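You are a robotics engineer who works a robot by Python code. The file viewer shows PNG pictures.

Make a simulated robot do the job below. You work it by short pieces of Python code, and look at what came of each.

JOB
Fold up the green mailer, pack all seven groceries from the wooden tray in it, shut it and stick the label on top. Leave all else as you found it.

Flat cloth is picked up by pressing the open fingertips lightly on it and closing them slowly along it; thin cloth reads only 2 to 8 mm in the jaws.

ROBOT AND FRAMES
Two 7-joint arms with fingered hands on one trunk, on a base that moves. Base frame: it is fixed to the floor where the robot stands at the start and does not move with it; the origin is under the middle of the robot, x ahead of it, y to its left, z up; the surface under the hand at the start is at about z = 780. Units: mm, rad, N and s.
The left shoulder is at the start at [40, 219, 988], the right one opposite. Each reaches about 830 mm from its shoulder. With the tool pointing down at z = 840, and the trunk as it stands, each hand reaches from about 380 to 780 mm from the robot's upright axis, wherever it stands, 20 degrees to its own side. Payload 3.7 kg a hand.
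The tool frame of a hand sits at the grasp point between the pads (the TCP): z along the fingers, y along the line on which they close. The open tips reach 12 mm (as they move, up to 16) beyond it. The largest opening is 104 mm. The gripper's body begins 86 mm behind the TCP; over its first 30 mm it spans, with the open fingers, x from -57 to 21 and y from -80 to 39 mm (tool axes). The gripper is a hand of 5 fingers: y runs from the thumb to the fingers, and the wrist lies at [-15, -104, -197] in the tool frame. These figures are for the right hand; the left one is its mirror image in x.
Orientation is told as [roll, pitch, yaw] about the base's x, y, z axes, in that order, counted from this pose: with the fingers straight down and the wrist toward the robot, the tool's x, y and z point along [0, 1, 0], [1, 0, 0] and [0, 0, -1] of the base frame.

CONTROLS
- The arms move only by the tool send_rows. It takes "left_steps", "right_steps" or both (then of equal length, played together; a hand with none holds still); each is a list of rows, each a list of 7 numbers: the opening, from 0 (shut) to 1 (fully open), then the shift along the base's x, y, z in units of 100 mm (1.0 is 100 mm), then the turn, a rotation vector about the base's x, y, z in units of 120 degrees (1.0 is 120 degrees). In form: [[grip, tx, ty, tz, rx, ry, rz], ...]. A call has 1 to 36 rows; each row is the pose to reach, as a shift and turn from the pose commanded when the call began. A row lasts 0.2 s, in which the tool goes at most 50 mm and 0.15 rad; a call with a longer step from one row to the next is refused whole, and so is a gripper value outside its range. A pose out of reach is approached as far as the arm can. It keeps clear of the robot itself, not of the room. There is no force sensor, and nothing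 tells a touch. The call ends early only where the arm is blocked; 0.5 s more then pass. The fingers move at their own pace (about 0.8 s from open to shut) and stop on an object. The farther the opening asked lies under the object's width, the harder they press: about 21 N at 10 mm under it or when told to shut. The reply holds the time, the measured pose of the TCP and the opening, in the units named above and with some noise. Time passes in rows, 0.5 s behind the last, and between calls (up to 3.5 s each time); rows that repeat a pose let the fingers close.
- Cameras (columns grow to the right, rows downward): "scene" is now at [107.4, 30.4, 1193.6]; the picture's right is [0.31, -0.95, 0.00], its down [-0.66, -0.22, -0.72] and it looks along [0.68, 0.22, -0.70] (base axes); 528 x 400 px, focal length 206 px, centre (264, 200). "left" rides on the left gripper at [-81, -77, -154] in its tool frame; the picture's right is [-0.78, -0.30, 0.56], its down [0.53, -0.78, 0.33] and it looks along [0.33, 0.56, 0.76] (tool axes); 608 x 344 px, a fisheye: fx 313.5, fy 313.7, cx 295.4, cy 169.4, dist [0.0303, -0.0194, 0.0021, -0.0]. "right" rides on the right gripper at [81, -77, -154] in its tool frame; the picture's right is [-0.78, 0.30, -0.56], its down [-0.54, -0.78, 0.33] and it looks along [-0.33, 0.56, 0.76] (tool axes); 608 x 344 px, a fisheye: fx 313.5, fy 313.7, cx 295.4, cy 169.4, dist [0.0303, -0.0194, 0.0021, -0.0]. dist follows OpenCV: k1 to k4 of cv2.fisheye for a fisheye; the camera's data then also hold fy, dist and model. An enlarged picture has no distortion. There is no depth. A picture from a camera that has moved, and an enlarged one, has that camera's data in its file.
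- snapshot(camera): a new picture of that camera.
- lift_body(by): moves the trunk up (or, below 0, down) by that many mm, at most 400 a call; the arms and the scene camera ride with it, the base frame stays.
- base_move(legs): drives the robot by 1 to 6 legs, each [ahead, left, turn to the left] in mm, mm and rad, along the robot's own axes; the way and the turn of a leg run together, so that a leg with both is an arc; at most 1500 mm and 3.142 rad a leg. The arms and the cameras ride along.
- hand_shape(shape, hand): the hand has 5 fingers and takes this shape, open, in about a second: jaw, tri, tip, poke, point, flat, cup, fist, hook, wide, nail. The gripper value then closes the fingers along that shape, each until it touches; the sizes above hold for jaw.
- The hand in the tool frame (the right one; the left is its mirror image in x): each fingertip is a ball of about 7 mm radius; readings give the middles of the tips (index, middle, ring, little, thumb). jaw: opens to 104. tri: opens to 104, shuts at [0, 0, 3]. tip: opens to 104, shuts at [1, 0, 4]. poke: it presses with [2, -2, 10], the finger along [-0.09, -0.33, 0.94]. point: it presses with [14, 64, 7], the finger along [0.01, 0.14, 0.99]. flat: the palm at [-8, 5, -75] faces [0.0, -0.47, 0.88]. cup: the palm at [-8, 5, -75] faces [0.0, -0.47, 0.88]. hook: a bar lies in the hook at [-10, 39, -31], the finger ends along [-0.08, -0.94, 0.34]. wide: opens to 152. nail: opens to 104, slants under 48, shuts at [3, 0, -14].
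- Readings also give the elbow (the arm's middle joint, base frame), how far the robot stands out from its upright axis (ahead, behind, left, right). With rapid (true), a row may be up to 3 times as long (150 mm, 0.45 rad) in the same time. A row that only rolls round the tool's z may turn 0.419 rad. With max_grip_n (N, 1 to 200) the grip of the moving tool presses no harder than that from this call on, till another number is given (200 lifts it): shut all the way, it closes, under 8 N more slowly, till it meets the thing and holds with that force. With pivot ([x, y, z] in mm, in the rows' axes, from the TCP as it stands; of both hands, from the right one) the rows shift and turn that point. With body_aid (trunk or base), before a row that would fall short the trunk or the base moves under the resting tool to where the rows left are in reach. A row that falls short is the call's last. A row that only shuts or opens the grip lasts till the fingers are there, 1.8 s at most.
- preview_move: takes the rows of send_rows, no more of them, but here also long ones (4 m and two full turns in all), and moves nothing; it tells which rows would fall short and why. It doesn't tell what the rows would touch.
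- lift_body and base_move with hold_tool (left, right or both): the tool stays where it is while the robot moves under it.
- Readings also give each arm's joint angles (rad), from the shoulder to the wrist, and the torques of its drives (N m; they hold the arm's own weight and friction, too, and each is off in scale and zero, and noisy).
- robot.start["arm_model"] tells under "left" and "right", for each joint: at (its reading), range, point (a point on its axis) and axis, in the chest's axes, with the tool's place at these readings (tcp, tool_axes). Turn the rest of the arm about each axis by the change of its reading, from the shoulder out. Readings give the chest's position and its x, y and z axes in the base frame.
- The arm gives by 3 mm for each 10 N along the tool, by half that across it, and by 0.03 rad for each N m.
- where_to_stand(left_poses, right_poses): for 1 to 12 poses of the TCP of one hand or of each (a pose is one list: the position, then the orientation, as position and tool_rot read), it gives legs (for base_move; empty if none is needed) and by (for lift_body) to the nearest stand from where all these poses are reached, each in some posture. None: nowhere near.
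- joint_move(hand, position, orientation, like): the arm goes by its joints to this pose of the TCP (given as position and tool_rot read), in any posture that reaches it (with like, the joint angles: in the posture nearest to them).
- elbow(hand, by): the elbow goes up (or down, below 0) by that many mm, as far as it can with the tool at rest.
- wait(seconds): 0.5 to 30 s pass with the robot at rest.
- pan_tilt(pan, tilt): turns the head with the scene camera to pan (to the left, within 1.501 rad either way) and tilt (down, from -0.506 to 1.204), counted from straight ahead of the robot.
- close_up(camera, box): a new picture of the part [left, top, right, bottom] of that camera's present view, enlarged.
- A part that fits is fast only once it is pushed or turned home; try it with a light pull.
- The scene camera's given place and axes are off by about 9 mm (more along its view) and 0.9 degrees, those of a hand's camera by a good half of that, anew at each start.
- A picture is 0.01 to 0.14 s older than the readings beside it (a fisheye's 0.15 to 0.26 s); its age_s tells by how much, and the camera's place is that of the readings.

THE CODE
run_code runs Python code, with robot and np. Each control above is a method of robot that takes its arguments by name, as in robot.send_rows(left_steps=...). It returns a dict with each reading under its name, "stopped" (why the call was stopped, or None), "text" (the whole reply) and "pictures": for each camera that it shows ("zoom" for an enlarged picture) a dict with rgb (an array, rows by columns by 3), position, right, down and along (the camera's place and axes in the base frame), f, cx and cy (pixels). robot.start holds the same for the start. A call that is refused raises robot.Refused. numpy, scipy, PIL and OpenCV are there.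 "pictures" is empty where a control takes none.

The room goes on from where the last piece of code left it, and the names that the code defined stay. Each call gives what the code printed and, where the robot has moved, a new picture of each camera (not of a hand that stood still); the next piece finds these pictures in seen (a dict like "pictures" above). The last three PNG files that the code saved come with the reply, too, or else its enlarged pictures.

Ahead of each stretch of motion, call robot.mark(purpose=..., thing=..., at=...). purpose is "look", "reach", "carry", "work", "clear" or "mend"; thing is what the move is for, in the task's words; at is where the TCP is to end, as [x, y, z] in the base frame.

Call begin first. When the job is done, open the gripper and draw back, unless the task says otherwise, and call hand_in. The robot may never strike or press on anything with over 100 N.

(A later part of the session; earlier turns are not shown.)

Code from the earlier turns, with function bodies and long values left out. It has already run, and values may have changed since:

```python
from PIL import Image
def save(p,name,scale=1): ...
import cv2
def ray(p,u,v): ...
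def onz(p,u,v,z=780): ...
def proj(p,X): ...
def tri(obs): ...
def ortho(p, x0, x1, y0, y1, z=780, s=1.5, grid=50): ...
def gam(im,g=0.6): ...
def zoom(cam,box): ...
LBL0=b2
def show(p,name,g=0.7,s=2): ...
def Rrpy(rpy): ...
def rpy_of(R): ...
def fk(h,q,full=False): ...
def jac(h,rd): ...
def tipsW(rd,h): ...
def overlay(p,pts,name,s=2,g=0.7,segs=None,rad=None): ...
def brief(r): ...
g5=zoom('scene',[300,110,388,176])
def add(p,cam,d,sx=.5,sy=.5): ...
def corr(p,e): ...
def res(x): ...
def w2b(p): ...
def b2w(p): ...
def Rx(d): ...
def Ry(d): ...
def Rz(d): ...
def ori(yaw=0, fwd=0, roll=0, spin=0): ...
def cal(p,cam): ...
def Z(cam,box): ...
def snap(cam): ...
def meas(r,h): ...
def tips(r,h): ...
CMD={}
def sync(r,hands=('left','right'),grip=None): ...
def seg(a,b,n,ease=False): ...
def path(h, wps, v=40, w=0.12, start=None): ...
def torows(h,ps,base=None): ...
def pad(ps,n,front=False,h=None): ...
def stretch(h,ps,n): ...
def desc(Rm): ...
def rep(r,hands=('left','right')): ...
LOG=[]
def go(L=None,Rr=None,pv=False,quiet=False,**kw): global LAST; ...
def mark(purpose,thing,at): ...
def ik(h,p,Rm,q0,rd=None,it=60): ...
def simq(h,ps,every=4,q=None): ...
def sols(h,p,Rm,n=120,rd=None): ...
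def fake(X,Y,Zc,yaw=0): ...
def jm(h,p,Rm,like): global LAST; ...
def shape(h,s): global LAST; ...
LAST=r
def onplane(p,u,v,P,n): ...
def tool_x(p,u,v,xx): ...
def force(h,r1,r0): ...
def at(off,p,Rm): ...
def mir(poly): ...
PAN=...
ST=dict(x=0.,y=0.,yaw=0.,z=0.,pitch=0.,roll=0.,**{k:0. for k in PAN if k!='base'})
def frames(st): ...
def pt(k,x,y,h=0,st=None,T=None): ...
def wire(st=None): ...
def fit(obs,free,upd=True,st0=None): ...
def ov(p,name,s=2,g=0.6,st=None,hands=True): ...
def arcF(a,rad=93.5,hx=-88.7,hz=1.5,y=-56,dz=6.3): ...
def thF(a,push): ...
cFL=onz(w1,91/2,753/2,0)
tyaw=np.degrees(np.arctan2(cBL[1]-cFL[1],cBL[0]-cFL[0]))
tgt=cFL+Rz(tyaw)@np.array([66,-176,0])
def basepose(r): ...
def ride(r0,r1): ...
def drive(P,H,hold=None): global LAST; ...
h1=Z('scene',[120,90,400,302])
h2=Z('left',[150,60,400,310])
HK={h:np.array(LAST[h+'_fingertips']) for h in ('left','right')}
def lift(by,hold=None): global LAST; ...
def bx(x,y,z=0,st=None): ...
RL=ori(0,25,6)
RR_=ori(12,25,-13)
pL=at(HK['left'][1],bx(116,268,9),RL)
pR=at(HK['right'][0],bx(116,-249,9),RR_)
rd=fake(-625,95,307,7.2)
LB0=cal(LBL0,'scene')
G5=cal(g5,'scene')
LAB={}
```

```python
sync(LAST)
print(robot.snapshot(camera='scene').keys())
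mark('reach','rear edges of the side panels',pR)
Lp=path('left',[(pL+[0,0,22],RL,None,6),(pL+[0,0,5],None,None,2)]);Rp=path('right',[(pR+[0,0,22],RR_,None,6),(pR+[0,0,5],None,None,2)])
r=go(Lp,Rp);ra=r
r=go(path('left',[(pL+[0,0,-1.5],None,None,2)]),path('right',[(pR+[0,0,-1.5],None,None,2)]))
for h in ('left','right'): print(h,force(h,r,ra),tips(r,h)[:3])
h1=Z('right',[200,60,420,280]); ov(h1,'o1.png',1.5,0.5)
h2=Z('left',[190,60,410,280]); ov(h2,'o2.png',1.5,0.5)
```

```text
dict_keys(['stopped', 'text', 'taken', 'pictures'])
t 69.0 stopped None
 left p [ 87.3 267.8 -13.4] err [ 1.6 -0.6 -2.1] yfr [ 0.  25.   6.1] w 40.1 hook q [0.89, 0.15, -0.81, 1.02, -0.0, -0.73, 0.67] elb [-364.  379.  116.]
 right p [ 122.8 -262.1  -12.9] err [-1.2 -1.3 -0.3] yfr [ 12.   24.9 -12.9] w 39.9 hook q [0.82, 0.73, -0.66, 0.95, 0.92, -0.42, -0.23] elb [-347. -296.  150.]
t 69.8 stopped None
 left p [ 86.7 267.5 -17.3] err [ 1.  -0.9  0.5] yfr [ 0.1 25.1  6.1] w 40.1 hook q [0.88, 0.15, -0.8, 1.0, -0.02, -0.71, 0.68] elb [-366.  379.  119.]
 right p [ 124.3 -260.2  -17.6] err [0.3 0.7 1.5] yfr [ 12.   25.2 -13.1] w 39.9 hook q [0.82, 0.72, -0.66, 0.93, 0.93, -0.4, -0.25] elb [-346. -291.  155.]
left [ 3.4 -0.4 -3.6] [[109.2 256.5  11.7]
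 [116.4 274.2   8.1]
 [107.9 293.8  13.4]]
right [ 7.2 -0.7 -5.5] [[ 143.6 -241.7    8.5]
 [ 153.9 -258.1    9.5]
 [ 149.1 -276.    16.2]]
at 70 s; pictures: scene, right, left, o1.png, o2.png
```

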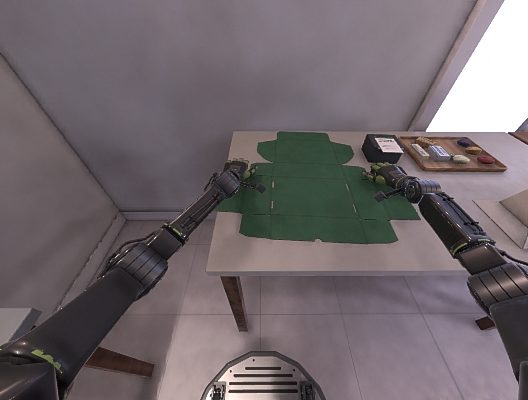

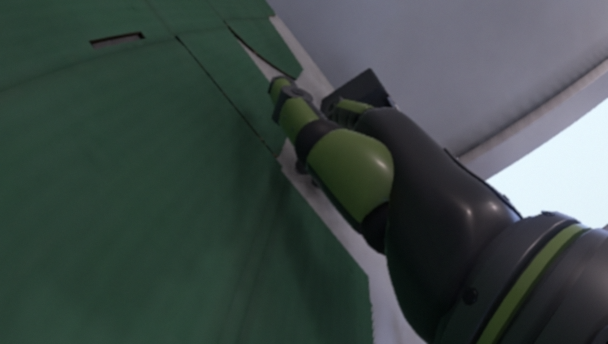

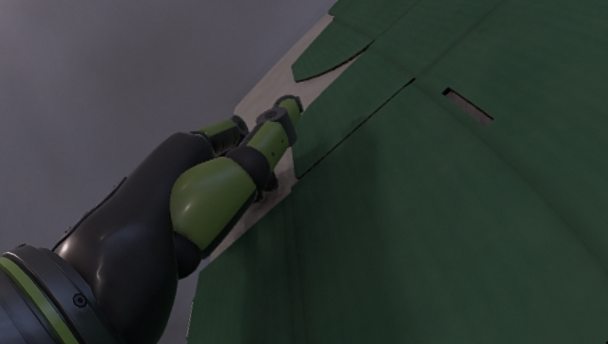

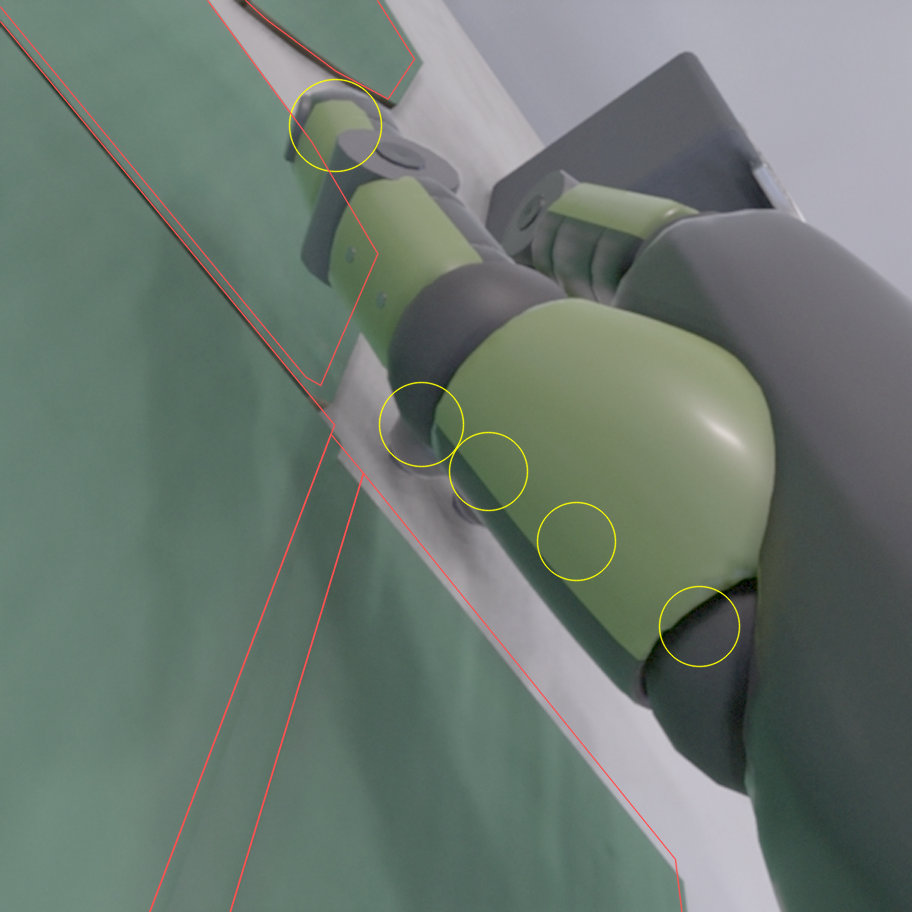

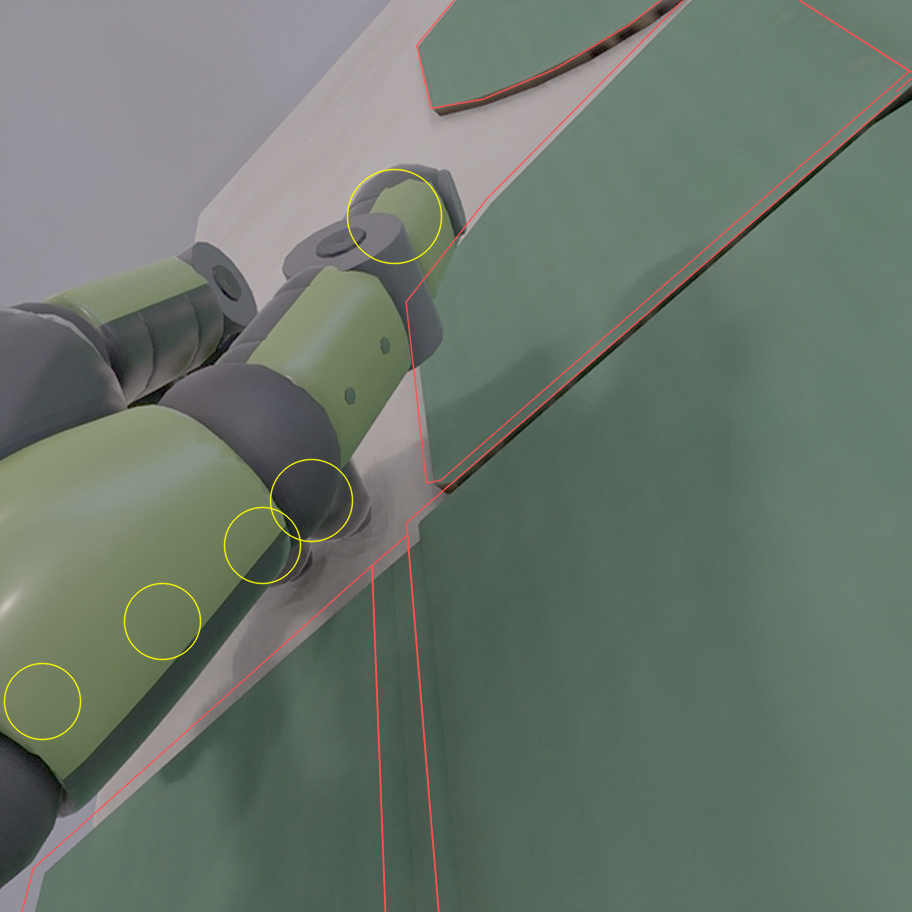

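```python
def stT(xt,yt,yaw): 
    p=cFL+Rz(tyaw)@np.array([xt,yt,0]);return dict(ST,x=p[0],y=p[1],yaw=yaw)
def mix(a,b,t): return {k:a[k]+(b[k]-a[k])*t for k in a}
s0=dict(ST);s1=stT(64,-285,7.2)
zL=7.5;zR=7.7
def hp(s): return at(HK['left'][1],bx(100,268,zL,s),RL),at(HK['right'][0],bx(101,-245,zR,s),RR_)
ts=[0,0.04,0.12,0.24,0.38,0.52,0.66,0.8,0.92,1.0]
Lp=path('left',[(hp(mix(s0,s1,t))[0],None,None,1) for t in ts]);Rp=path('right',[(hp(mix(s0,s1,t))[1],None,None,1) for t in ts])
mark('carry','green mailer, to the corner of the table',Rp[-1][0])
r=go(Lp,Rp)
ST.update(s1)
for h in ('left','right'): print(h,tips(r,h)[:3])
w1=Z('scene',[150,140,450,320]); ov(w1,'o1.png',2,0.6)
```

```text
t 72.2 stopped None
 left p [-160.   277.9  -16.4] err [ 1.5 -1.   1.4] yfr [ 0.1 25.1  6.1] w 40.0 hook q [0.31, 0.58, -0.8, 2.12, -0.22, -1.18, 0.86] elb [-535.  489.   52.]
 right p [ -92.1 -244.6  -17.1] err [-2.8 -1.4  1.8] yfr [ 11.9  25.3 -13. ] w 39.8 hook q [-0.17, 1.0, -0.07, 1.94, 0.31, -0.58, 0.48] elb [-538. -383.  135.]
left [[-137.5  266.9   12.6]
 [-131.1  285.7    9.6]
 [-138.8  304.1   14.3]]
right [[ -74.6 -225.9    9.2]
 [ -63.6 -243.1    9.2]
 [ -67.3 -260.5   16.7]]
at 72 s; pictures: scene, right, left, o1.png
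```

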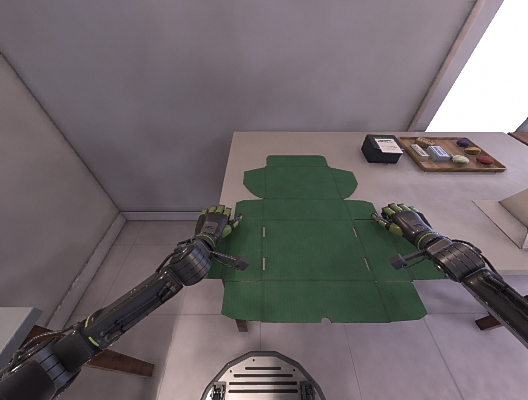

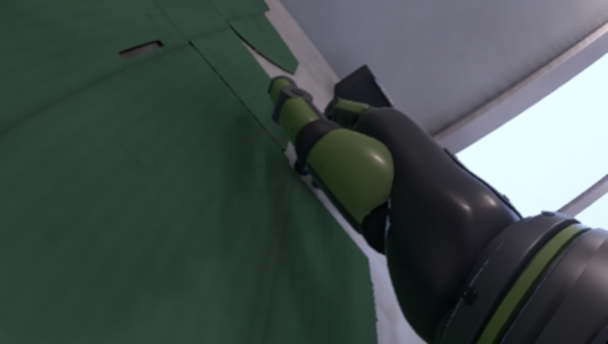

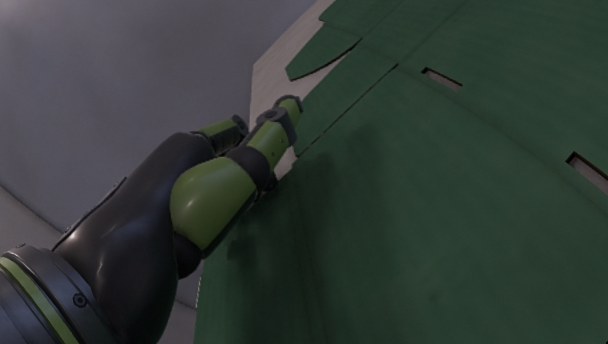

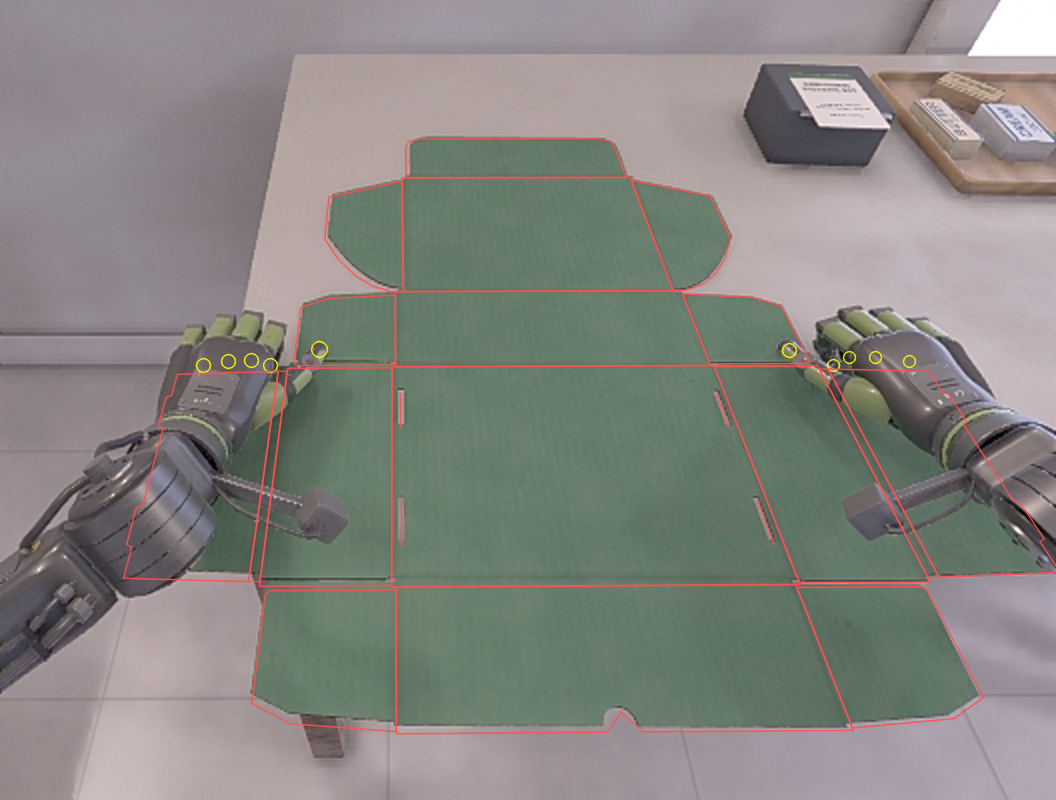

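```python
from matplotlib.path import Path as MPath
MCP=np.array([[10,42,-82],[-10,45,-82],[-29,42,-84],[-47,36,-90.]]);FLEN=[88,93,86,74]
def handpts(h,tp):
    sg=np.array([1 if h=='right' else -1,1,1]);tp=np.array(tp)*sg;out=[]
    for i in range(4):
        a,b=MCP[i],tp[i];d=b-a;L=np.linalg.norm(d);n=np.array([0,d[2],-d[1]]);n/=np.linalg.norm(n)
        bul=np.sqrt(max(FLEN[i]**2-L*L,0))*0.42
        for t in np.linspace(0,1,9): out.append((a+d*t+n*bul*4*t*(1-t),10-2.5*t,'f%d_%d'%(i,t*8)))
    a=np.array([8,-32,-108.]);b=tp[4];d=b-a;L=np.linalg.norm(d);n=np.array([0,-d[2],d[1]]);n/=np.linalg.norm(n);bul=np.sqrt(max(114**2-L*L,0))*0.42*(0.3 if b[0]>30 else 1)
    for t in np.linspace(0,1,11): out.append((a+d*t+n*bul*4*t*(1-t),[18,19,19,17,13,11,10,10,10,9,8][int(round(t*10))],'th%d'%round(t*10)))
    for xx in (5,-17,-40):
        for t in np.linspace(0,1,4): out.append((np.array([xx,25,-92])*(1-t)+np.array([-15+(xx+17)*.6,-40,-122])*t,19,'palm'))
    for t in np.linspace(0,1,4): out.append((np.array([-15,-58,-138])*(1-t)+np.array([-15,-104,-197])*t,36+8*t,'wrist'))
    out.append((np.array([85,-84,-163.]),26,'cam'));out.append((np.array([45,-85,-168.]),14,'camarm'))
    return np.array([o[0] for o in out])*sg,np.array([o[1] for o in out]),[o[2] for o in out]
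def polyd(P,poly):
    V=np.array(poly,float);A=V;B=np.roll(V,-1,0);d=B-A
    t=np.clip(((P[:,None,:2]-A)*d).sum(2)/(d*d).sum(1),0,1);dd=np.linalg.norm(P[:,None,:2]-(A+t[...,None]*d),axis=2).min(1)
    dd[MPath(V).contains_points(P[:,:2])]=0
    return np.hypot(dd,np.maximum(np.abs(P[:,2]-1.5)-1.3,0))
def clear(h,p,Rm,tp,st=None,thr=8,extra=None):
    X,rad,nm=handpts(h,tp);X=X@Rm.T+p
    if extra is not None:
        el=extra;X=np.vstack([X,np.linspace(X[-3],el,8)]);rad=np.r_[rad,[48]*8];nm=nm+['fore']*8
    T=frames(st or ST);out=[]
    for k,v in PAN.items():
        Ti=np.linalg.inv(T[k]);d=polyd(X@Ti[:3,:3].T+Ti[:3,3],v[3])-rad
        best={}
        for i in np.where(d<thr)[0]:
            g=nm[i][:2]
            if g not in best or d[i]<best[g][1]: best[g]=(nm[i],d[i])
        out+=[f'{k}:{a}={b:.0f}' for a,b in best.values()]
    Q=(X-cFL)@Rz(tyaw);d=np.linalg.norm(np.stack([np.maximum(-Q[:,0],0),np.maximum(Q[:,1],0),np.maximum(np.maximum(Q[:,2],-35-Q[:,2]),0)],1),axis=1)-rad
    i=np.argmin(d)
    if d[i]<thr: out.append(f'table:{nm[i]}={d[i]:.0f}')
    return out
def handhand(pl,Rl,tl,pr,Rr,tr):
    X,a,n1=handpts('left',tl);Y,b,n2=handpts('right',tr);X=X@Rl.T+pl;Y=Y@Rr.T+pr
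    D=np.linalg.norm(X[:,None]-Y,axis=2)-a[:,None]-b;i,j=np.unravel_index(D.argmin(),D.shape);return round(D.min()),n1[i],n2[j]
def drawhand(p,h,name,s=1.5):
    pp,Rm=meas(LAST,h);X,rad,nm=handpts(h,LAST[h+'_fingertips']);X=X@Rm.T+pp
    im=cv2.resize(gam(p['rgb'],0.55),None,fx=s,fy=s,interpolation=cv2.INTER_CUBIC)
    for x,uv,rr in zip(X,proj(p,X),rad):
        if (x-p['position'])@p['along']>30: cv2.circle(im,(int(uv[0]*s),int(uv[1]*s)),int(rr*p['f']*s/np.linalg.norm(x-p['position'])),(255,255,0),1)
    Image.fromarray(im).save(name)
a1=Z('scene',[165,190,275,290]);drawhand(a1,'left','o1.png',2)
s2=stT(64,-168,7.2)
q=LAST['left_joint angles']
for yaw,fw,ro in ((7,25,0),(25,25,10),(35,25,20)):
  print(yaw,fw,ro);q=LAST['left_joint angles']
  for a in (0,20,45,70,90,115):
    st=dict(s2,B=a,lid=a*0.05);Rm=ori(yaw,fw-a*0.25,ro)
    P=pt('wL',338,198,-11,st=st);p=at(HK['left'][0],P,Rm);q,e,el=ik('left',p,Rm,q)
    print(' ',a,P,np.round(q,2).tolist(),round(e,3),clear('left',p,Rm,HK['left'],st,extra=el))
```

```text
Traceback (most recent call last):
  File "code42", line 2, in <module>
    from matplotlib.path import Path as MPath
ModuleNotFoundError: No module named 'matplotlib'
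at 72 s; pictures: none, as the robot has not moved
```

```python
MCP=np.array([[10,42,-82],[-10,45,-82],[-29,42,-84],[-47,36,-90.]]);FLEN=[88,93,86,74]
def handpts(h,tp):
    sg=np.array([1 if h=='right' else -1,1,1]);tp=np.array(tp)*sg;out=[]
    for i in range(4):
        a,b=MCP[i],tp[i];d=b-a;L=np.linalg.norm(d);n=np.array([0,d[2],-d[1]]);n/=np.linalg.norm(n)
        bul=np.sqrt(max(FLEN[i]**2-L*L,0))*0.42
        for t in np.linspace(0,1,9): out.append((a+d*t+n*bul*4*t*(1-t),10-2.5*t,'f%d_%d'%(i,t*8)))
    a=np.array([8,-32,-108.]);b=tp[4];d=b-a;L=np.linalg.norm(d);n=np.array([0,-d[2],d[1]]);n/=np.linalg.norm(n);bul=np.sqrt(max(114**2-L*L,0))*0.42*(0.3 if b[0]>30 else 1)
    for t in np.linspace(0,1,11): out.append((a+d*t+n*bul*4*t*(1-t),[18,19,19,17,13,11,10,10,10,9,8][int(round(t*10))],'th%d'%round(t*10)))
    for xx in (5,-17,-40):
        for t in np.linspace(0,1,4): out.append((np.array([xx,25,-92])*(1-t)+np.array([-15+(xx+17)*.6,-40,-122])*t,19,'palm'))
    for t in np.linspace(0,1,4): out.append((np.array([-15,-58,-138])*(1-t)+np.array([-15,-104,-197])*t,36+8*t,'wrist'))
    out.append((np.array([85,-84,-163.]),26,'cam'));out.append((np.array([45,-85,-168.]),14,'camarm'))
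    return np.array([o[0] for o in out])*sg,np.array([o[1] for o in out]),[o[2] for o in out]
def polyd(P,poly):
    V=np.array(poly,float);A=V;B=np.roll(V,-1,0);d=B-A
    t=np.clip(((P[:,None,:2]-A)*d).sum(2)/(d*d).sum(1),0,1);dd=np.linalg.norm(P[:,None,:2]-(A+t[...,None]*d),axis=2).min(1)
    px,py=P[:,0:1],P[:,1:2]
    cr=((A[:,1]>py)!=(B[:,1]>py))&(px<A[:,0]+(py-A[:,1])*d[:,0]/np.where(d[:,1]==0,1e-9,d[:,1]))
    dd[cr.sum(1)%2==1]=0
    return np.hypot(dd,np.maximum(np.abs(P[:,2]-1.5)-1.3,0))
def clear(h,p,Rm,tp,st=None,thr=8,extra=None):
    X,rad,nm=handpts(h,tp);X=X@Rm.T+p
    if extra is not None:
        el=extra;X=np.vstack([X,np.linspace(X[-3],el,8)]);rad=np.r_[rad,[48]*8];nm=nm+['fore']*8
    T=frames(st or ST);out=[]
    for k,v in PAN.items():
        Ti=np.linalg.inv(T[k]);d=polyd(X@Ti[:3,:3].T+Ti[:3,3],v[3])-rad
        best={}
        for i in np.where(d<thr)[0]:
            g=nm[i][:2]
            if g not in best or d[i]<best[g][1]: best[g]=(nm[i],d[i])
        out+=[f'{k}:{a}={b:.0f}' for a,b in best.values()]
    Q=(X-cFL)@Rz(tyaw);d=np.linalg.norm(np.stack([np.maximum(-Q[:,0],0),np.maximum(Q[:,1],0),np.maximum(np.maximum(Q[:,2],-35-Q[:,2]),0)],1),axis=1)-rad
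    i=np.argmin(d)
    if d[i]<thr: out.append(f'table:{nm[i]}={d[i]:.0f}')
    return out
def handhand(pl,Rl,tl,pr,Rr,tr):
    X,a,n1=handpts('left',tl);Y,b,n2=handpts('right',tr);X=X@Rl.T+pl;Y=Y@Rr.T+pr
    D=np.linalg.norm(X[:,None]-Y,axis=2)-a[:,None]-b;i,j=np.unravel_index(D.argmin(),D.shape);return round(D.min()),n1[i],n2[j]
def drawhand(p,h,name,s=1.5):
    pp,Rm=meas(LAST,h);X,rad,nm=handpts(h,LAST[h+'_fingertips']);X=X@Rm.T+pp
    im=cv2.resize(gam(p['rgb'],0.55),None,fx=s,fy=s,interpolation=cv2.INTER_CUBIC)
    for x,uv,rr in zip(X,proj(p,X),rad):
        if (x-p['position'])@p['along']>30: cv2.circle(im,(int(uv[0]*s),int(uv[1]*s)),int(rr*p['f']*s/np.linalg.norm(x-p['position'])),(255,255,0),1)
    Image.fromarray(im).save(name)
a1=Z('scene',[165,190,275,290]);drawhand(a1,'left','o1.png',2)
s2=stT(64,-168,7.2)
for yaw,fw,ro in ((7,25,0),(25,25,10),(35,25,20)):
  print(yaw,fw,ro);q=LAST['left_joint angles']
  for a in (0,20,45,70,90,115):
    st=dict(s2,B=a,lid=a*0.05);Rm=ori(yaw,fw-a*0.25,ro)
    P=pt('wL',338,198,-11,st=st);p=at(HK['left'][0],P,Rm);q,e,el=ik('left',p,Rm,q)
    print(' ',a,P,np.round(q,2).tolist(),round(e,3),clear('left',p,Rm,HK['left'],st,extra=el))
```

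```text
7 25 0
  0 [ 98.4 362.   -8. ] [0.83, 0.31, -0.76, 1.0, 0.08, -0.61, 0.74] 0.0 ['wL:f0_7=-8', 'wL:f1_7=2']
  20 [ 86.5 360.5  76.9] [0.94, 0.4, -0.77, 1.23, 0.31, -0.93, 0.63] 0.0 ['wL:f0_7=-6', 'wL:f1_7=6', 'wL:th10=6']
  45 [ 31.6 353.6 168.4] [1.04, 0.49, -0.72, 1.53, 0.48, -1.35, 0.61] 0.0 ['wL:f0_8=1', 'wL:th10=-6']
  70 [-57.3 342.4 226.6] [1.1, 0.56, -0.64, 1.84, 0.65, -1.74, 0.69] 0.0 ['wL:f0_8=1', 'wL:f1_8=8', 'wL:th9=-3']
  90 [-141.2  331.8  241.3] [1.13, 0.64, -0.6, 2.09, 0.84, -1.98, 0.86] 0.001 ['wL:f0_8=1', 'wL:f1_8=5', 'wL:th8=5']
  115 [-244.4  318.7  216.6] [1.24, 0.86, -0.76, 2.4, 1.21, -1.98, 1.23] 0.001 ['wL:f0_8=1', 'wL:f1_8=-0']
25 25 10
  0 [ 98.4 362.   -8. ] [0.87, 0.11, -0.73, 0.88, -0.37, -0.95, 1.01] 0.0 ['wL:f0_7=-8', 'wL:f1_7=-3', 'wL:th10=2', 'table:th10=5']
  20 [ 86.5 360.5  76.9] [0.94, 0.15, -0.66, 1.12, -0.18, -1.24, 0.77] 0.0 ['wL:f0_7=-5', 'wL:f1_7=1', 'wL:th10=-6']
  45 [ 31.6 353.6 168.4] [1.01, 0.19, -0.58, 1.43, -0.05, -1.65, 0.62] 0.0 ['wL:f0_8=1', 'wL:f1_8=3', 'wL:th9=-8']
  70 [-57.3 342.4 226.6] [1.09, 0.26, -0.59, 1.75, 0.12, -1.98, 0.64] 0.126 ['wL:f0_8=1', 'wL:f1_8=1', 'wL:th8=-3']
  90 [-141.2  331.8  241.3] [1.65, 0.67, -1.3, 2.0, 1.03, -1.98, 1.37] 0.001 ['wL:f0_8=1', 'wL:f1_8=-1', 'wL:th7=5']
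  115 [-244.4  318.7  216.6] [1.81, 0.75, -1.43, 2.31, 1.37, -1.98, 1.72] 0.001 ['wL:f0_8=1', 'wL:f1_8=-4']
35 25 20
  0 [ 98.4 362.   -8. ] [1.02, -0.07, -0.79, 0.52, -0.5, -1.09, 1.1] 0.0 ['wL:f0_7=-8', 'wL:f1_7=-5', 'wL:f2_8=5', 'wL:th10=-6', 'table:th10=-3']
  20 [ 86.5 360.5  76.9] [1.05, -0.0, -0.69, 0.86, -0.37, -1.37, 0.83] 0.0 ['wL:f0_7=-4', 'wL:f1_7=-2', 'wL:f2_8=6', 'wL:th9=-9']
  45 [ 31.6 353.6 168.4] [1.08, 0.05, -0.62, 1.22, -0.28, -1.77, 0.62] 0.0 ['wL:f0_8=1', 'wL:f1_8=-1', 'wL:th8=-8']
  70 [-57.3 342.4 226.6] [0.96, -0.26, -0.19, 1.57, -0.82, -1.98, 0.1] 0.001 ['wL:f0_8=1', 'wL:f1_8=-3', 'wL:f2_8=8', 'wL:th6=-5']
  90 [-141.2  331.8  241.3] [0.9, -0.37, -0.09, 1.85, -1.17, -1.98, -0.22] 0.238 ['lid:th4=7', 'wL:f0_8=1', 'wL:f1_8=-4', 'wL:th6=4', 'flap:th3=3', 'flap:cam=8']
  115 [-244.4  318.7  216.6] [0.75, -0.37, -0.21, 2.17, -1.53, -1.98, -0.53] 0.55 ['wL:f0_8=1', 'wL:f1_8=-5', 'flap:th0=8', 'flap:wrist=0', 'flap:fore=-10']
at 72 s; pictures: o1.png
```

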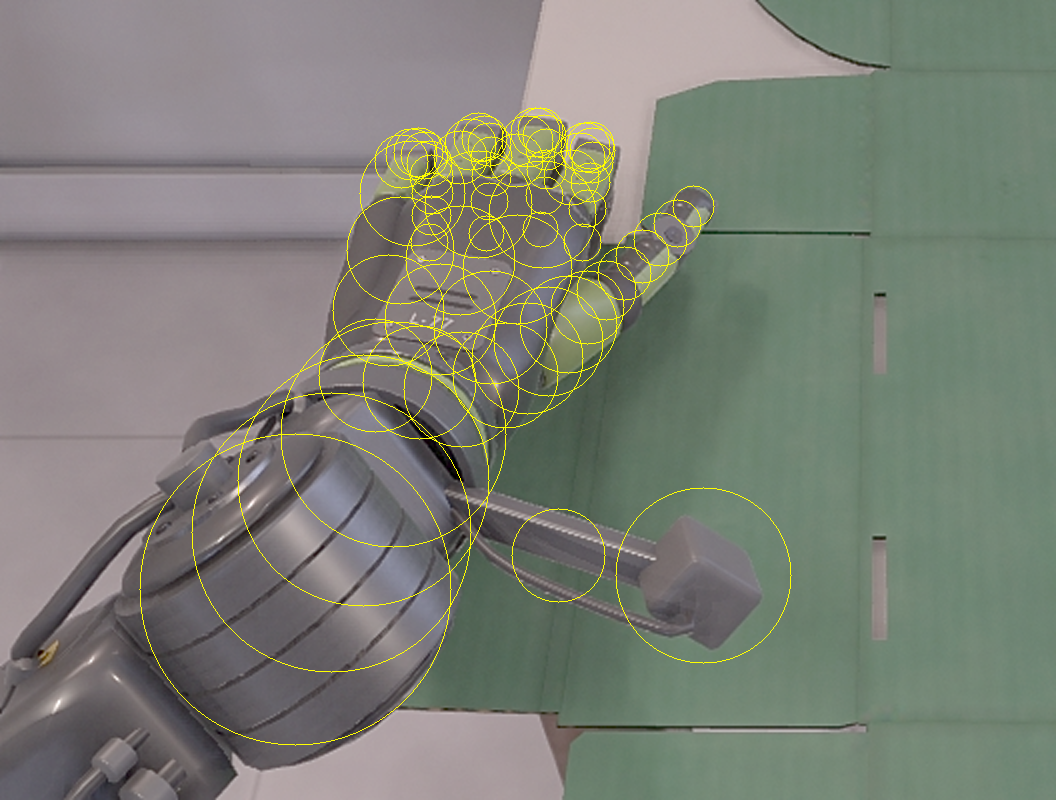

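```python
def wingpose(a,s,yaw=0,fw=20,ro=-25,X=337,Y=197):
    st=dict(s,B=a,lid=min(a,20)*0.2);Rm=ori(s['yaw']+yaw,fw-a*0.1,ro)
    P=pt('wL',X,Y,np.interp(a,[0,40],[-23,-11]),st=st);return st,at(HK['left'][0],P,Rm),Rm
for yaw,fw,ro in ((-7,20,-25),(-7,12,-30)):
  print(yaw,fw,ro);q=LAST['left_joint angles']
  for a in (0,20,45,60,75,90,115):
    st,p,Rm=wingpose(a,s2,yaw,fw,ro);q,e,el=ik('left',p,Rm,q)
    print(' ',a,p,np.round(q,2).tolist(),round(e,3),clear('left',p,Rm,HK['left'],st,extra=el))
for yaw,fw in ((50,25),(70,20)):
  Rh=ori(yaw,fw,-8);ph=at(HK['right'][1],bx(-35,-105,10,s2),Rh)
  q,e,el=ik('right',ph,Rh,LAST['right_joint angles']);print(np.round(q,2).tolist(),e,el,clear('right',ph,Rh,HK['right'],dict(s2,B=120,lid=10),thr=25,extra=el))
```

```text
-7 20 -25
  0 [ 72.4 356.2 -48.6] [0.98, 0.42, -1.05, 0.77, 1.34, -0.32, 0.15] 0.0 ['wL:f0_6=-2']
  20 [ 59.7 355.1  50.5] [1.09, 0.58, -1.08, 1.1, 1.1, -0.55, 0.55] 0.0 ['wL:f0_7=2']
  45 [  0.8 348.3 144.1] [1.18, 0.77, -1.04, 1.49, 1.06, -0.82, 0.78] 0.0 ['wL:f0_8=1']
  60 [-49.  342.4 182.5] [1.21, 0.88, -1.01, 1.72, 1.08, -0.95, 0.89] 0.0 ['wL:f0_8=1']
  75 [-106.9  335.5  206.9] [1.22, 1.0, -0.97, 1.94, 1.12, -1.04, 0.99] 0.0 ['wL:f0_8=1']
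  90 [-168.8  328.   215.6] [1.21, 1.13, -0.93, 2.16, 1.17, -1.09, 1.09] 0.0 ['wL:f0_8=1', 'wL:f1_8=7']
  115 [-269.9  315.9  194.1] [1.12, 1.39, -0.9, 2.48, 1.19, -1.04, 1.25] 0.022 ['wL:f0_8=1', 'wL:f1_8=-0', 'wL:f2_8=6']
-7 12 -30
  0 [ 68.8 355.6 -44.8] [1.01, 0.33, -0.83, 0.58, 1.51, -0.57, -0.17] 0.0 ['wL:f0_6=1']
  20 [ 56.2 354.6  54.3] [1.1, 0.52, -0.94, 0.95, 1.35, -0.73, 0.27] 0.001 ['wL:f0_7=4']
  45 [ -2.5 348.  148. ] [1.18, 0.72, -0.95, 1.36, 1.29, -0.94, 0.58] 0.0 ['wL:f0_8=1']
  60 [-52.2 342.2 186.5] [1.2, 0.84, -0.93, 1.59, 1.31, -1.04, 0.72] 0.0 ['wL:f0_8=1']
  75 [-110.   335.3  210.9] [1.2, 0.96, -0.89, 1.81, 1.34, -1.12, 0.85] 0.0 ['wL:f0_8=1']
  90 [-171.8  328.   219.6] [1.18, 1.1, -0.85, 2.04, 1.4, -1.15, 0.96] 0.0 ['wL:f0_8=1', 'wL:f1_8=6', 'wL:f2_8=8']
  115 [-272.7  316.1  198.2] [1.06, 1.38, -0.8, 2.38, 1.46, -1.04, 1.09] 0.0 ['wL:f0_8=1', 'wL:f1_8=-2', 'wL:f2_8=5']
[-0.16, 1.01, -0.49, 2.38, 0.33, -0.54, 0.29] 0.00017717892165612927 [-540.5 -382.4  130.2] ['base:f0_8=2', 'base:f1_8=-0', 'base:f2_8=5', 'base:f3_8=16', 'RO:f2_8=17', 'RO:f3_8=16', 'table:f1_8=2']
[0.4, 1.25, -0.95, 2.23, 1.19, -0.38, -0.38] 3.0180825709078625e-05 [-470.  -407.1  206.1] ['base:f0_8=2', 'base:f1_8=-0', 'base:f2_8=6', 'base:f3_8=18', 'RO:f2_8=20', 'RO:f3_8=18', 'table:f1_8=2']
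at 72 s; pictures: none, as the robot has not moved
```

```python
ts=[0.01,0.08,0.22,0.4,0.58,0.76,0.92,1.0]
Rp=path('right',[(hp(mix(s1,s2,t))[1],None,None,1) for t in ts])
st,pw,Rw=wingpose(0,s2,-7,14,-28)
Lp=path('left',[(CMD['left'][0]+[8,3,25],None,None,1),(pw+Rz(7.2)@[25,8,75],Rw,None,7)])
mark('carry','green mailer, to the corner of the table',Rp[-1][0])
r=go(Lp,Rp)
ST.update(s2)
w1=Z('scene',[110,140,410,330]); ov(w1,'o1.png',2,0.6)
h2=Z('left',[190,60,450,320]); ov(h2,'o2.png',1.5,0.5)
```

```text
t 74.3 stopped None
 left p [ 91.8 365.6  28.3] err [-1.6 -1.5 -0.8] yfr [  0.2  13.7 -28.1] w 40.0 hook q [1.06, 0.32, -0.62, 0.68, 1.17, -0.72, 0.01] elb [-351.  438.  176.]
 right p [-104.8 -128.8  -17.5] err [-0.7 -1.7  1.4] yfr [ 11.9  25.4 -12.8] w 39.8 hook q [-0.01, 0.7, -0.25, 2.11, 0.04, -0.9, 0.47] elb [-522. -315.   62.]
at 74 s; pictures: scene, right, left, o1.png, o2.png
```

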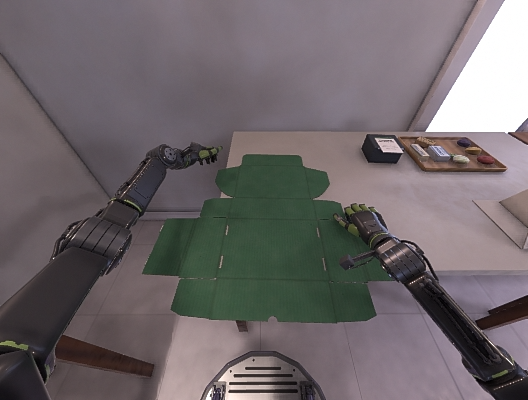

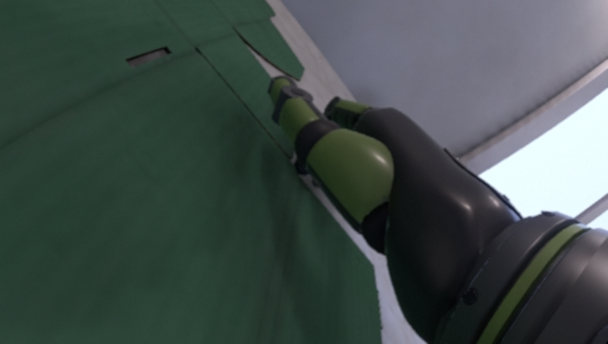

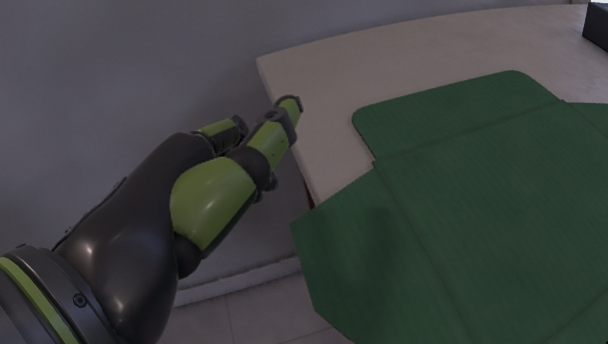

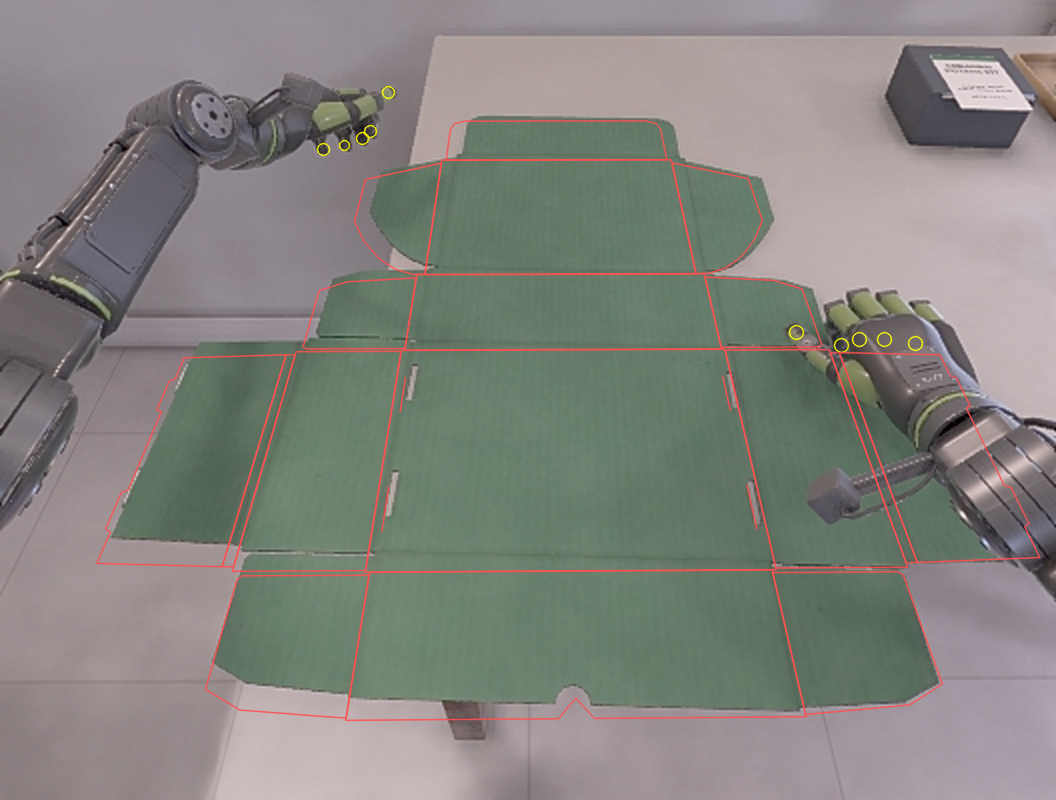

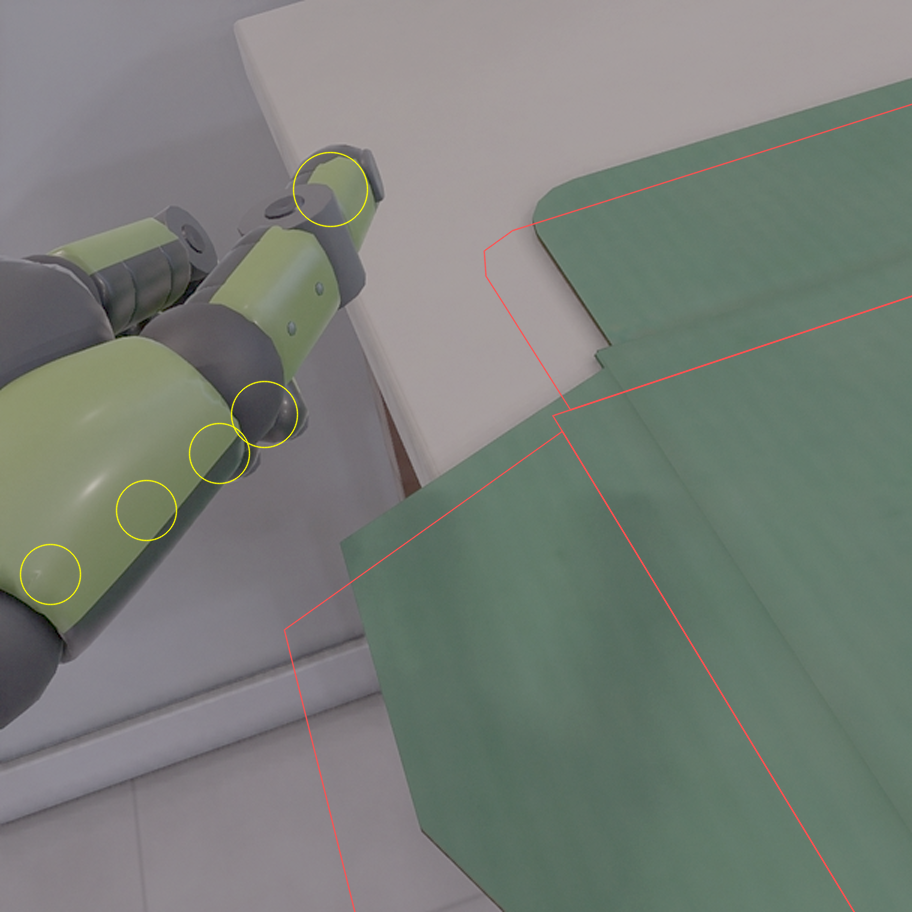

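```python
fit([(w1,2,dict(sRBf=(731,372),sRBn=(735,408),sRFf=(752,481),sRFn=(758,525),sLFf=(395,470),sLFn=(389,515),sLBf=(415,365),sLBn=(409,400),FLc=(373,553),FRc=(773,564),BLc=(413,340),FWl=(349,697),FWr=(800,712),notchL=(556,702),notchR=(590,703),eFL1=(213,659),eFR1=(942,682),LIf=(110,537),LIb=(199,342),LOf=(240,549),wL2=(382,173),wR2=(763,178),wL1=(370,212),wR1=(774,218),eBL1=(332,280),eBR1=(812,288)))],['x','y','yaw','F','LO'])
print(Rz(tyaw).T@(pt('wL',342.5,215.4)-cFL),Rz(tyaw).T@(pt('RI',-91,-333)-cFL),Rz(tyaw).T@(pt('base',0,0)-cFL))
for k,uv in dict(corner=(341,543),tabletop=(425,487),tabfar=(238,28),root=(604,371)).items(): print(k,Rz(tyaw).T@(onz(h2,uv[0]/1.5,uv[1]/1.5,2.5 if k in('corner','root') else 0)-cFL))
```

```text
{'x': -203.6, 'y': 119.4, 'yaw': 5.3, 'F': 0.4, 'LO': -0.1} res {'sRBf': 1.3, 'sRBn': 1.5, 'sRFf': 1.3, 'sRFn': 0.8, 'sLFf': 1.7, 'sLFn': 1.4, 'sLBf': 0.2, 'sLBn': 0.6, 'FLc': 1.3, 'FRc': 0.4, 'BLc': 2.2, 'FWl': 1.5, 'FWr': 2.2, 'notchL': 0.5, 'notchR': 1.0, 'eFL1': 2.5, 'eFR1': 1.6, 'LIf': 0.5, 'LIb': 1.4, 'LOf': 0.6, 'wL2': 2.7, 'wR2': 1.5, 'wL1': 0.7, 'wR1': 1.8, 'eBL1': 1.8, 'eBR1': 0.3}
[421.5  31.1   3. ] [ -29.9 -502.6    3. ] [  72.  -172.8    3. ]
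corner [425.1  28.4   2.5]
tabletop [435.3   3.3   0. ]
tabfar [739.1  -1.9   0. ]
root [451.6 -54.5   2.5]
at 74 s; pictures: none, as the robot has not moved
```

```python
ST.update(F=0,LO=0)
s2=dict(ST)
def wingpose(a,s):
    st=dict(s,B=a,lid=min(a,20)*0.1);Rm=ori(0,14-a*0.1,-28)
    P=pt('wL',334,np.interp(a,[0,6,14],[204,202,194]),np.interp(a,[0,40],[-23,-11]),st=st);return st,at(HK['left'][0],P,Rm),Rm
st,pw,Rw=wingpose(0,s2)
Rh=ori(60,22,-8);ph=at(HK['right'][1],bx(-30,-105,11),Rh)
ux=Rz(ST['yaw'])[:,0]
Lp=path('left',[(pw+ux*28+[0,0,35],Rw,None,3),(pw+ux*24+[0,0,8],None,None,2),(pw+ux*12+[0,0,-2],None,None,2),(pw+[0,0,-2],None,None,2)])
Rp=path('right',[(CMD['right'][0]+[3,0,22],None,None,1),(ph+[0,0,22],Rh,None,6),(ph+[0,0,5],None,None,2)])
for x in Lp: print(clear('left',x[0],x[1],HK['left'],thr=6))
mark('reach','left wing of the lid',Lp[-1][0])
r=go(Lp,Rp);ra=r
r=go(Rr=path('right',[(ph+[0,0,-3],None,None,2)]));print(force('right',r,ra),tips(r,'right')[:3])
h2=Z('left',[190,80,390,280]); ov(h2,'o2.png',1.5,0.5)
w1=Z('scene',[160,130,270,215]); ov(w1,'o1.png',2,0.6)
```

```text
[]
[]
[]
['wL:f0_8=5']
[]
[]
[]
['wL:f0_6=6']
['wL:f0_6=1']
t 76.6 stopped None
 left p [109.5 350.2 -11.1] err [27.3  1.3 36.8] yfr [  0.3  13.7 -28. ] w 40.0 hook q [1.26, 0.09, -0.41, 0.02, 1.37, -0.59, -0.58] elb [-309.  374.  233.]
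 right p [-173.4  -71.1    4.8] err [ 72.5 -58.1  12.7] yfr [ 36.2  23.  -10.7] w 39.9 hook q [-0.07, 0.99, -0.31, 2.28, 0.42, -0.7, 0.32] elb [-522. -375.  127.]
t 77.3 stopped None
 right p [-173.   -71.4   -4.2] err [ 72.9 -58.4  11.7] yfr [ 36.2  23.  -10.8] w 39.9 hook q [-0.08, 0.97, -0.32, 2.26, 0.4, -0.68, 0.31] elb [-525. -374.  123.]
[-0.6 -0.2  0.2] [[-160.8  -46.7   21.6]
 [-145.9  -57.8   20.6]
 [-142.1  -76.3   27.9]]
at 77 s; pictures: scene, right, left, o2.png, o1.png
```

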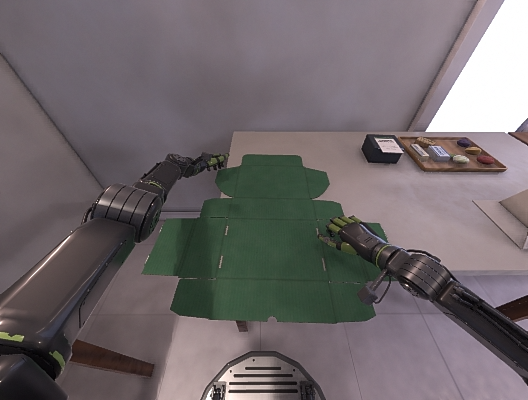

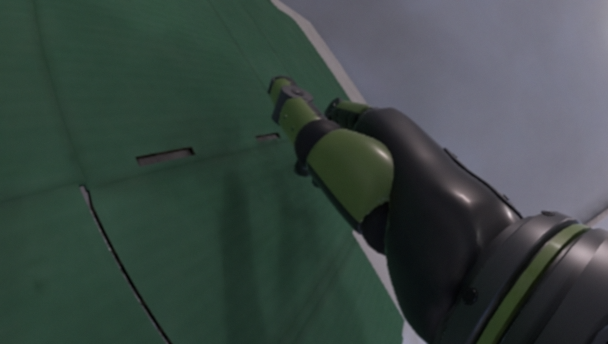

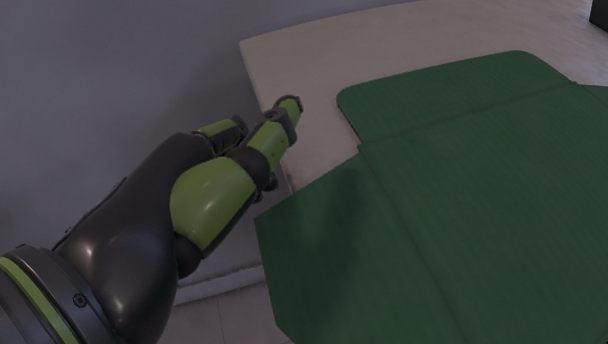

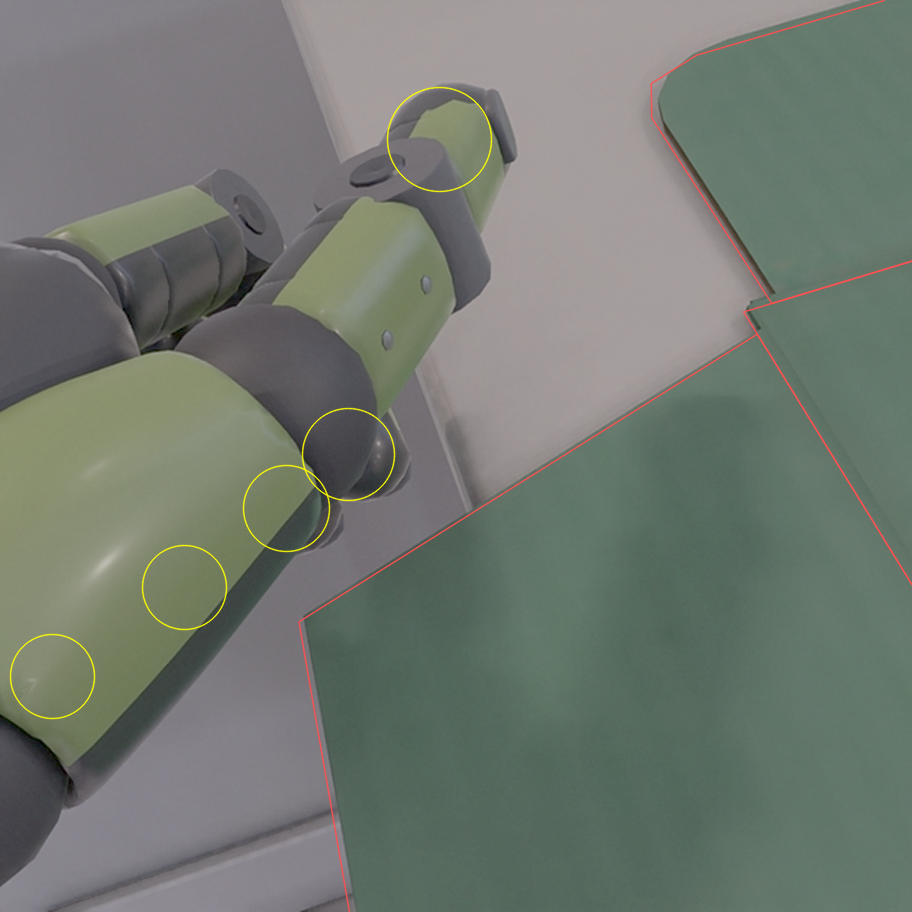

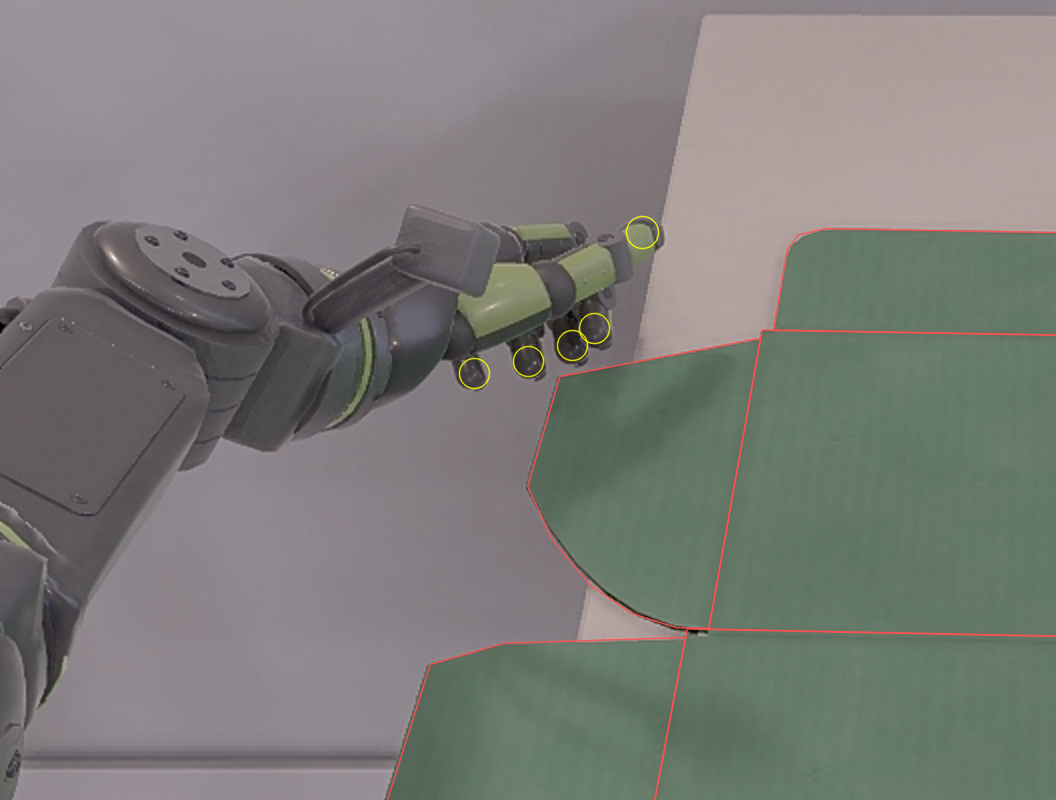

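```python
print(LOG[-2]['text'][:400])
class Short(Exception): pass
def go(L=None,Rr=None,pv=False,quiet=False,check=True,**kw):
    global LAST
    n=max(len(L or []),len(Rr or []));P={}
    if L: P['left']=pad(L,n)
    if Rr: P['right']=pad(Rr,n)
    k=int(np.ceil(n/36));m=int(np.ceil(n/k))
    if pv:
        out=robot.preview_move(**{h+'_steps':torows(h,P[h][:36]) for h in P});print(n,'rows',out['text'].split('left fingertips')[0].split('right fingertips')[0]);return out
    for i in range(0,n,m):
        rows={h+'_steps':torows(h,P[h][i:i+m]) for h in P}
        if check:
            t=robot.preview_move(**rows)['text']
            if 'fall short' in t and 'no row' not in t.lower(): raise Short(t)
        r=robot.send_rows(**rows,**kw);LAST=r;LOG.append(r)
        for h in P: CMD[h]=list(P[h][i:i+m][-1])
        bad=[h for h in P if np.linalg.norm(meas(r,h)[0]-CMD[h][0])>12]
        if r['stopped'] or bad:
            print(r['text'].split('time:')[0],r['stopped']);rep(r);sync(r,tuple(P));raise Short('ended off the path')
    if not quiet: rep(r,tuple(P))
    return r
sync(LAST)
print(robot.preview_move(right_steps=[[1,0,0,0.1,0,0,0]])['text'])
for rx,ry,rz in ((-595,100,308),(-605,110,250),(-600,130,270)):
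    rd=fake(rx,ry,rz,7);print(rx,ry,rz)
    q=[1.06, 0.32, -0.62, 0.68, 1.17, -0.72, 0.01]
    q,e,el=ik('left',pw+ux*24+[0,0,0],Rw,q,rd);print('  L',np.round(q,2).tolist(),round(e,3))
    for a in (0,20,45,60,75,90,105,115):
        st,p,Rm=wingpose(a,s2);q,e,el=ik('left',p,Rm,q,rd)
    print('  L',np.round(q,2).tolist(),round(e,3))
    Rh=ori(65,18,-8);ph=at(HK['right'][1],bx(-25,-110,11),Rh)
    q,e,el=ik('right',ph,Rh,LAST['right_joint angles'],rd);print('  R',np.round(q,2).tolist(),round(e,3),el)
```

```text
time: 76.6
left_position: [784.6, 527.7, 768.9]
left_tool_rot: [-0.5, -0.211, -0.191]
left_grip_width: 40.0
left_shape: hook
left_fingertips: [[-7.9, 33.1, -17.6], [10.5, 36.8, -10.4], [29.3, 31.0, -16.1], [46.4, 21.3, -29.5], [-49.9, 48.2, -42.4]]
left_joint angles: [1.265, 0.091, -0.412, 0.017, 1.367, -0.59, -0.578]
left_joint torques: [17.47, 0.78, 0.94, 5.61, 0.5, 0.75, 0.09]
left_elbow: [393.
every row is in reach
right fingertips at the last pose, as now bent (base frame): [[405.0, 234.0, 813.0], [417.0, 218.0, 812.0], [415.0, 200.0, 819.0], [406.0, 180.0, 831.0], [394.0, 278.0, 834.0]]
-595 100 308
  L [0.95, 0.27, -0.6, 0.62, 1.23, -0.59, -0.13] 0.0
  L [0.66, 1.13, -0.28, 2.46, 1.32, -1.35, 1.12] 0.0
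  R [0.1, 1.26, -0.67, 2.34, 0.9, -0.45, -0.1] 0.001 [-466.4 -407.   200.9]
-605 110 250
  L [1.01, 0.3, -0.65, 0.75, 1.11, -0.68, 0.1] 0.0
  L [0.96, 0.97, -0.33, 2.37, 1.4, -1.59, 1.18] 0.0
  R [0.17, 1.37, -0.55, 2.41, 1.13, -0.51, -0.13] 0.0 [-472.4 -407.   179.5]
-600 130 270
  L [0.97, 0.28, -0.67, 0.78, 1.07, -0.64, 0.15] 0.001
  L [0.91, 0.92, -0.36, 2.44, 1.31, -1.6, 1.23] 0.0
  R [0.03, 1.45, -0.52, 2.38, 1.18, -0.37, -0.23] 0.0 [-477.2 -393.6  223.2]
at 77 s; pictures: scene
```

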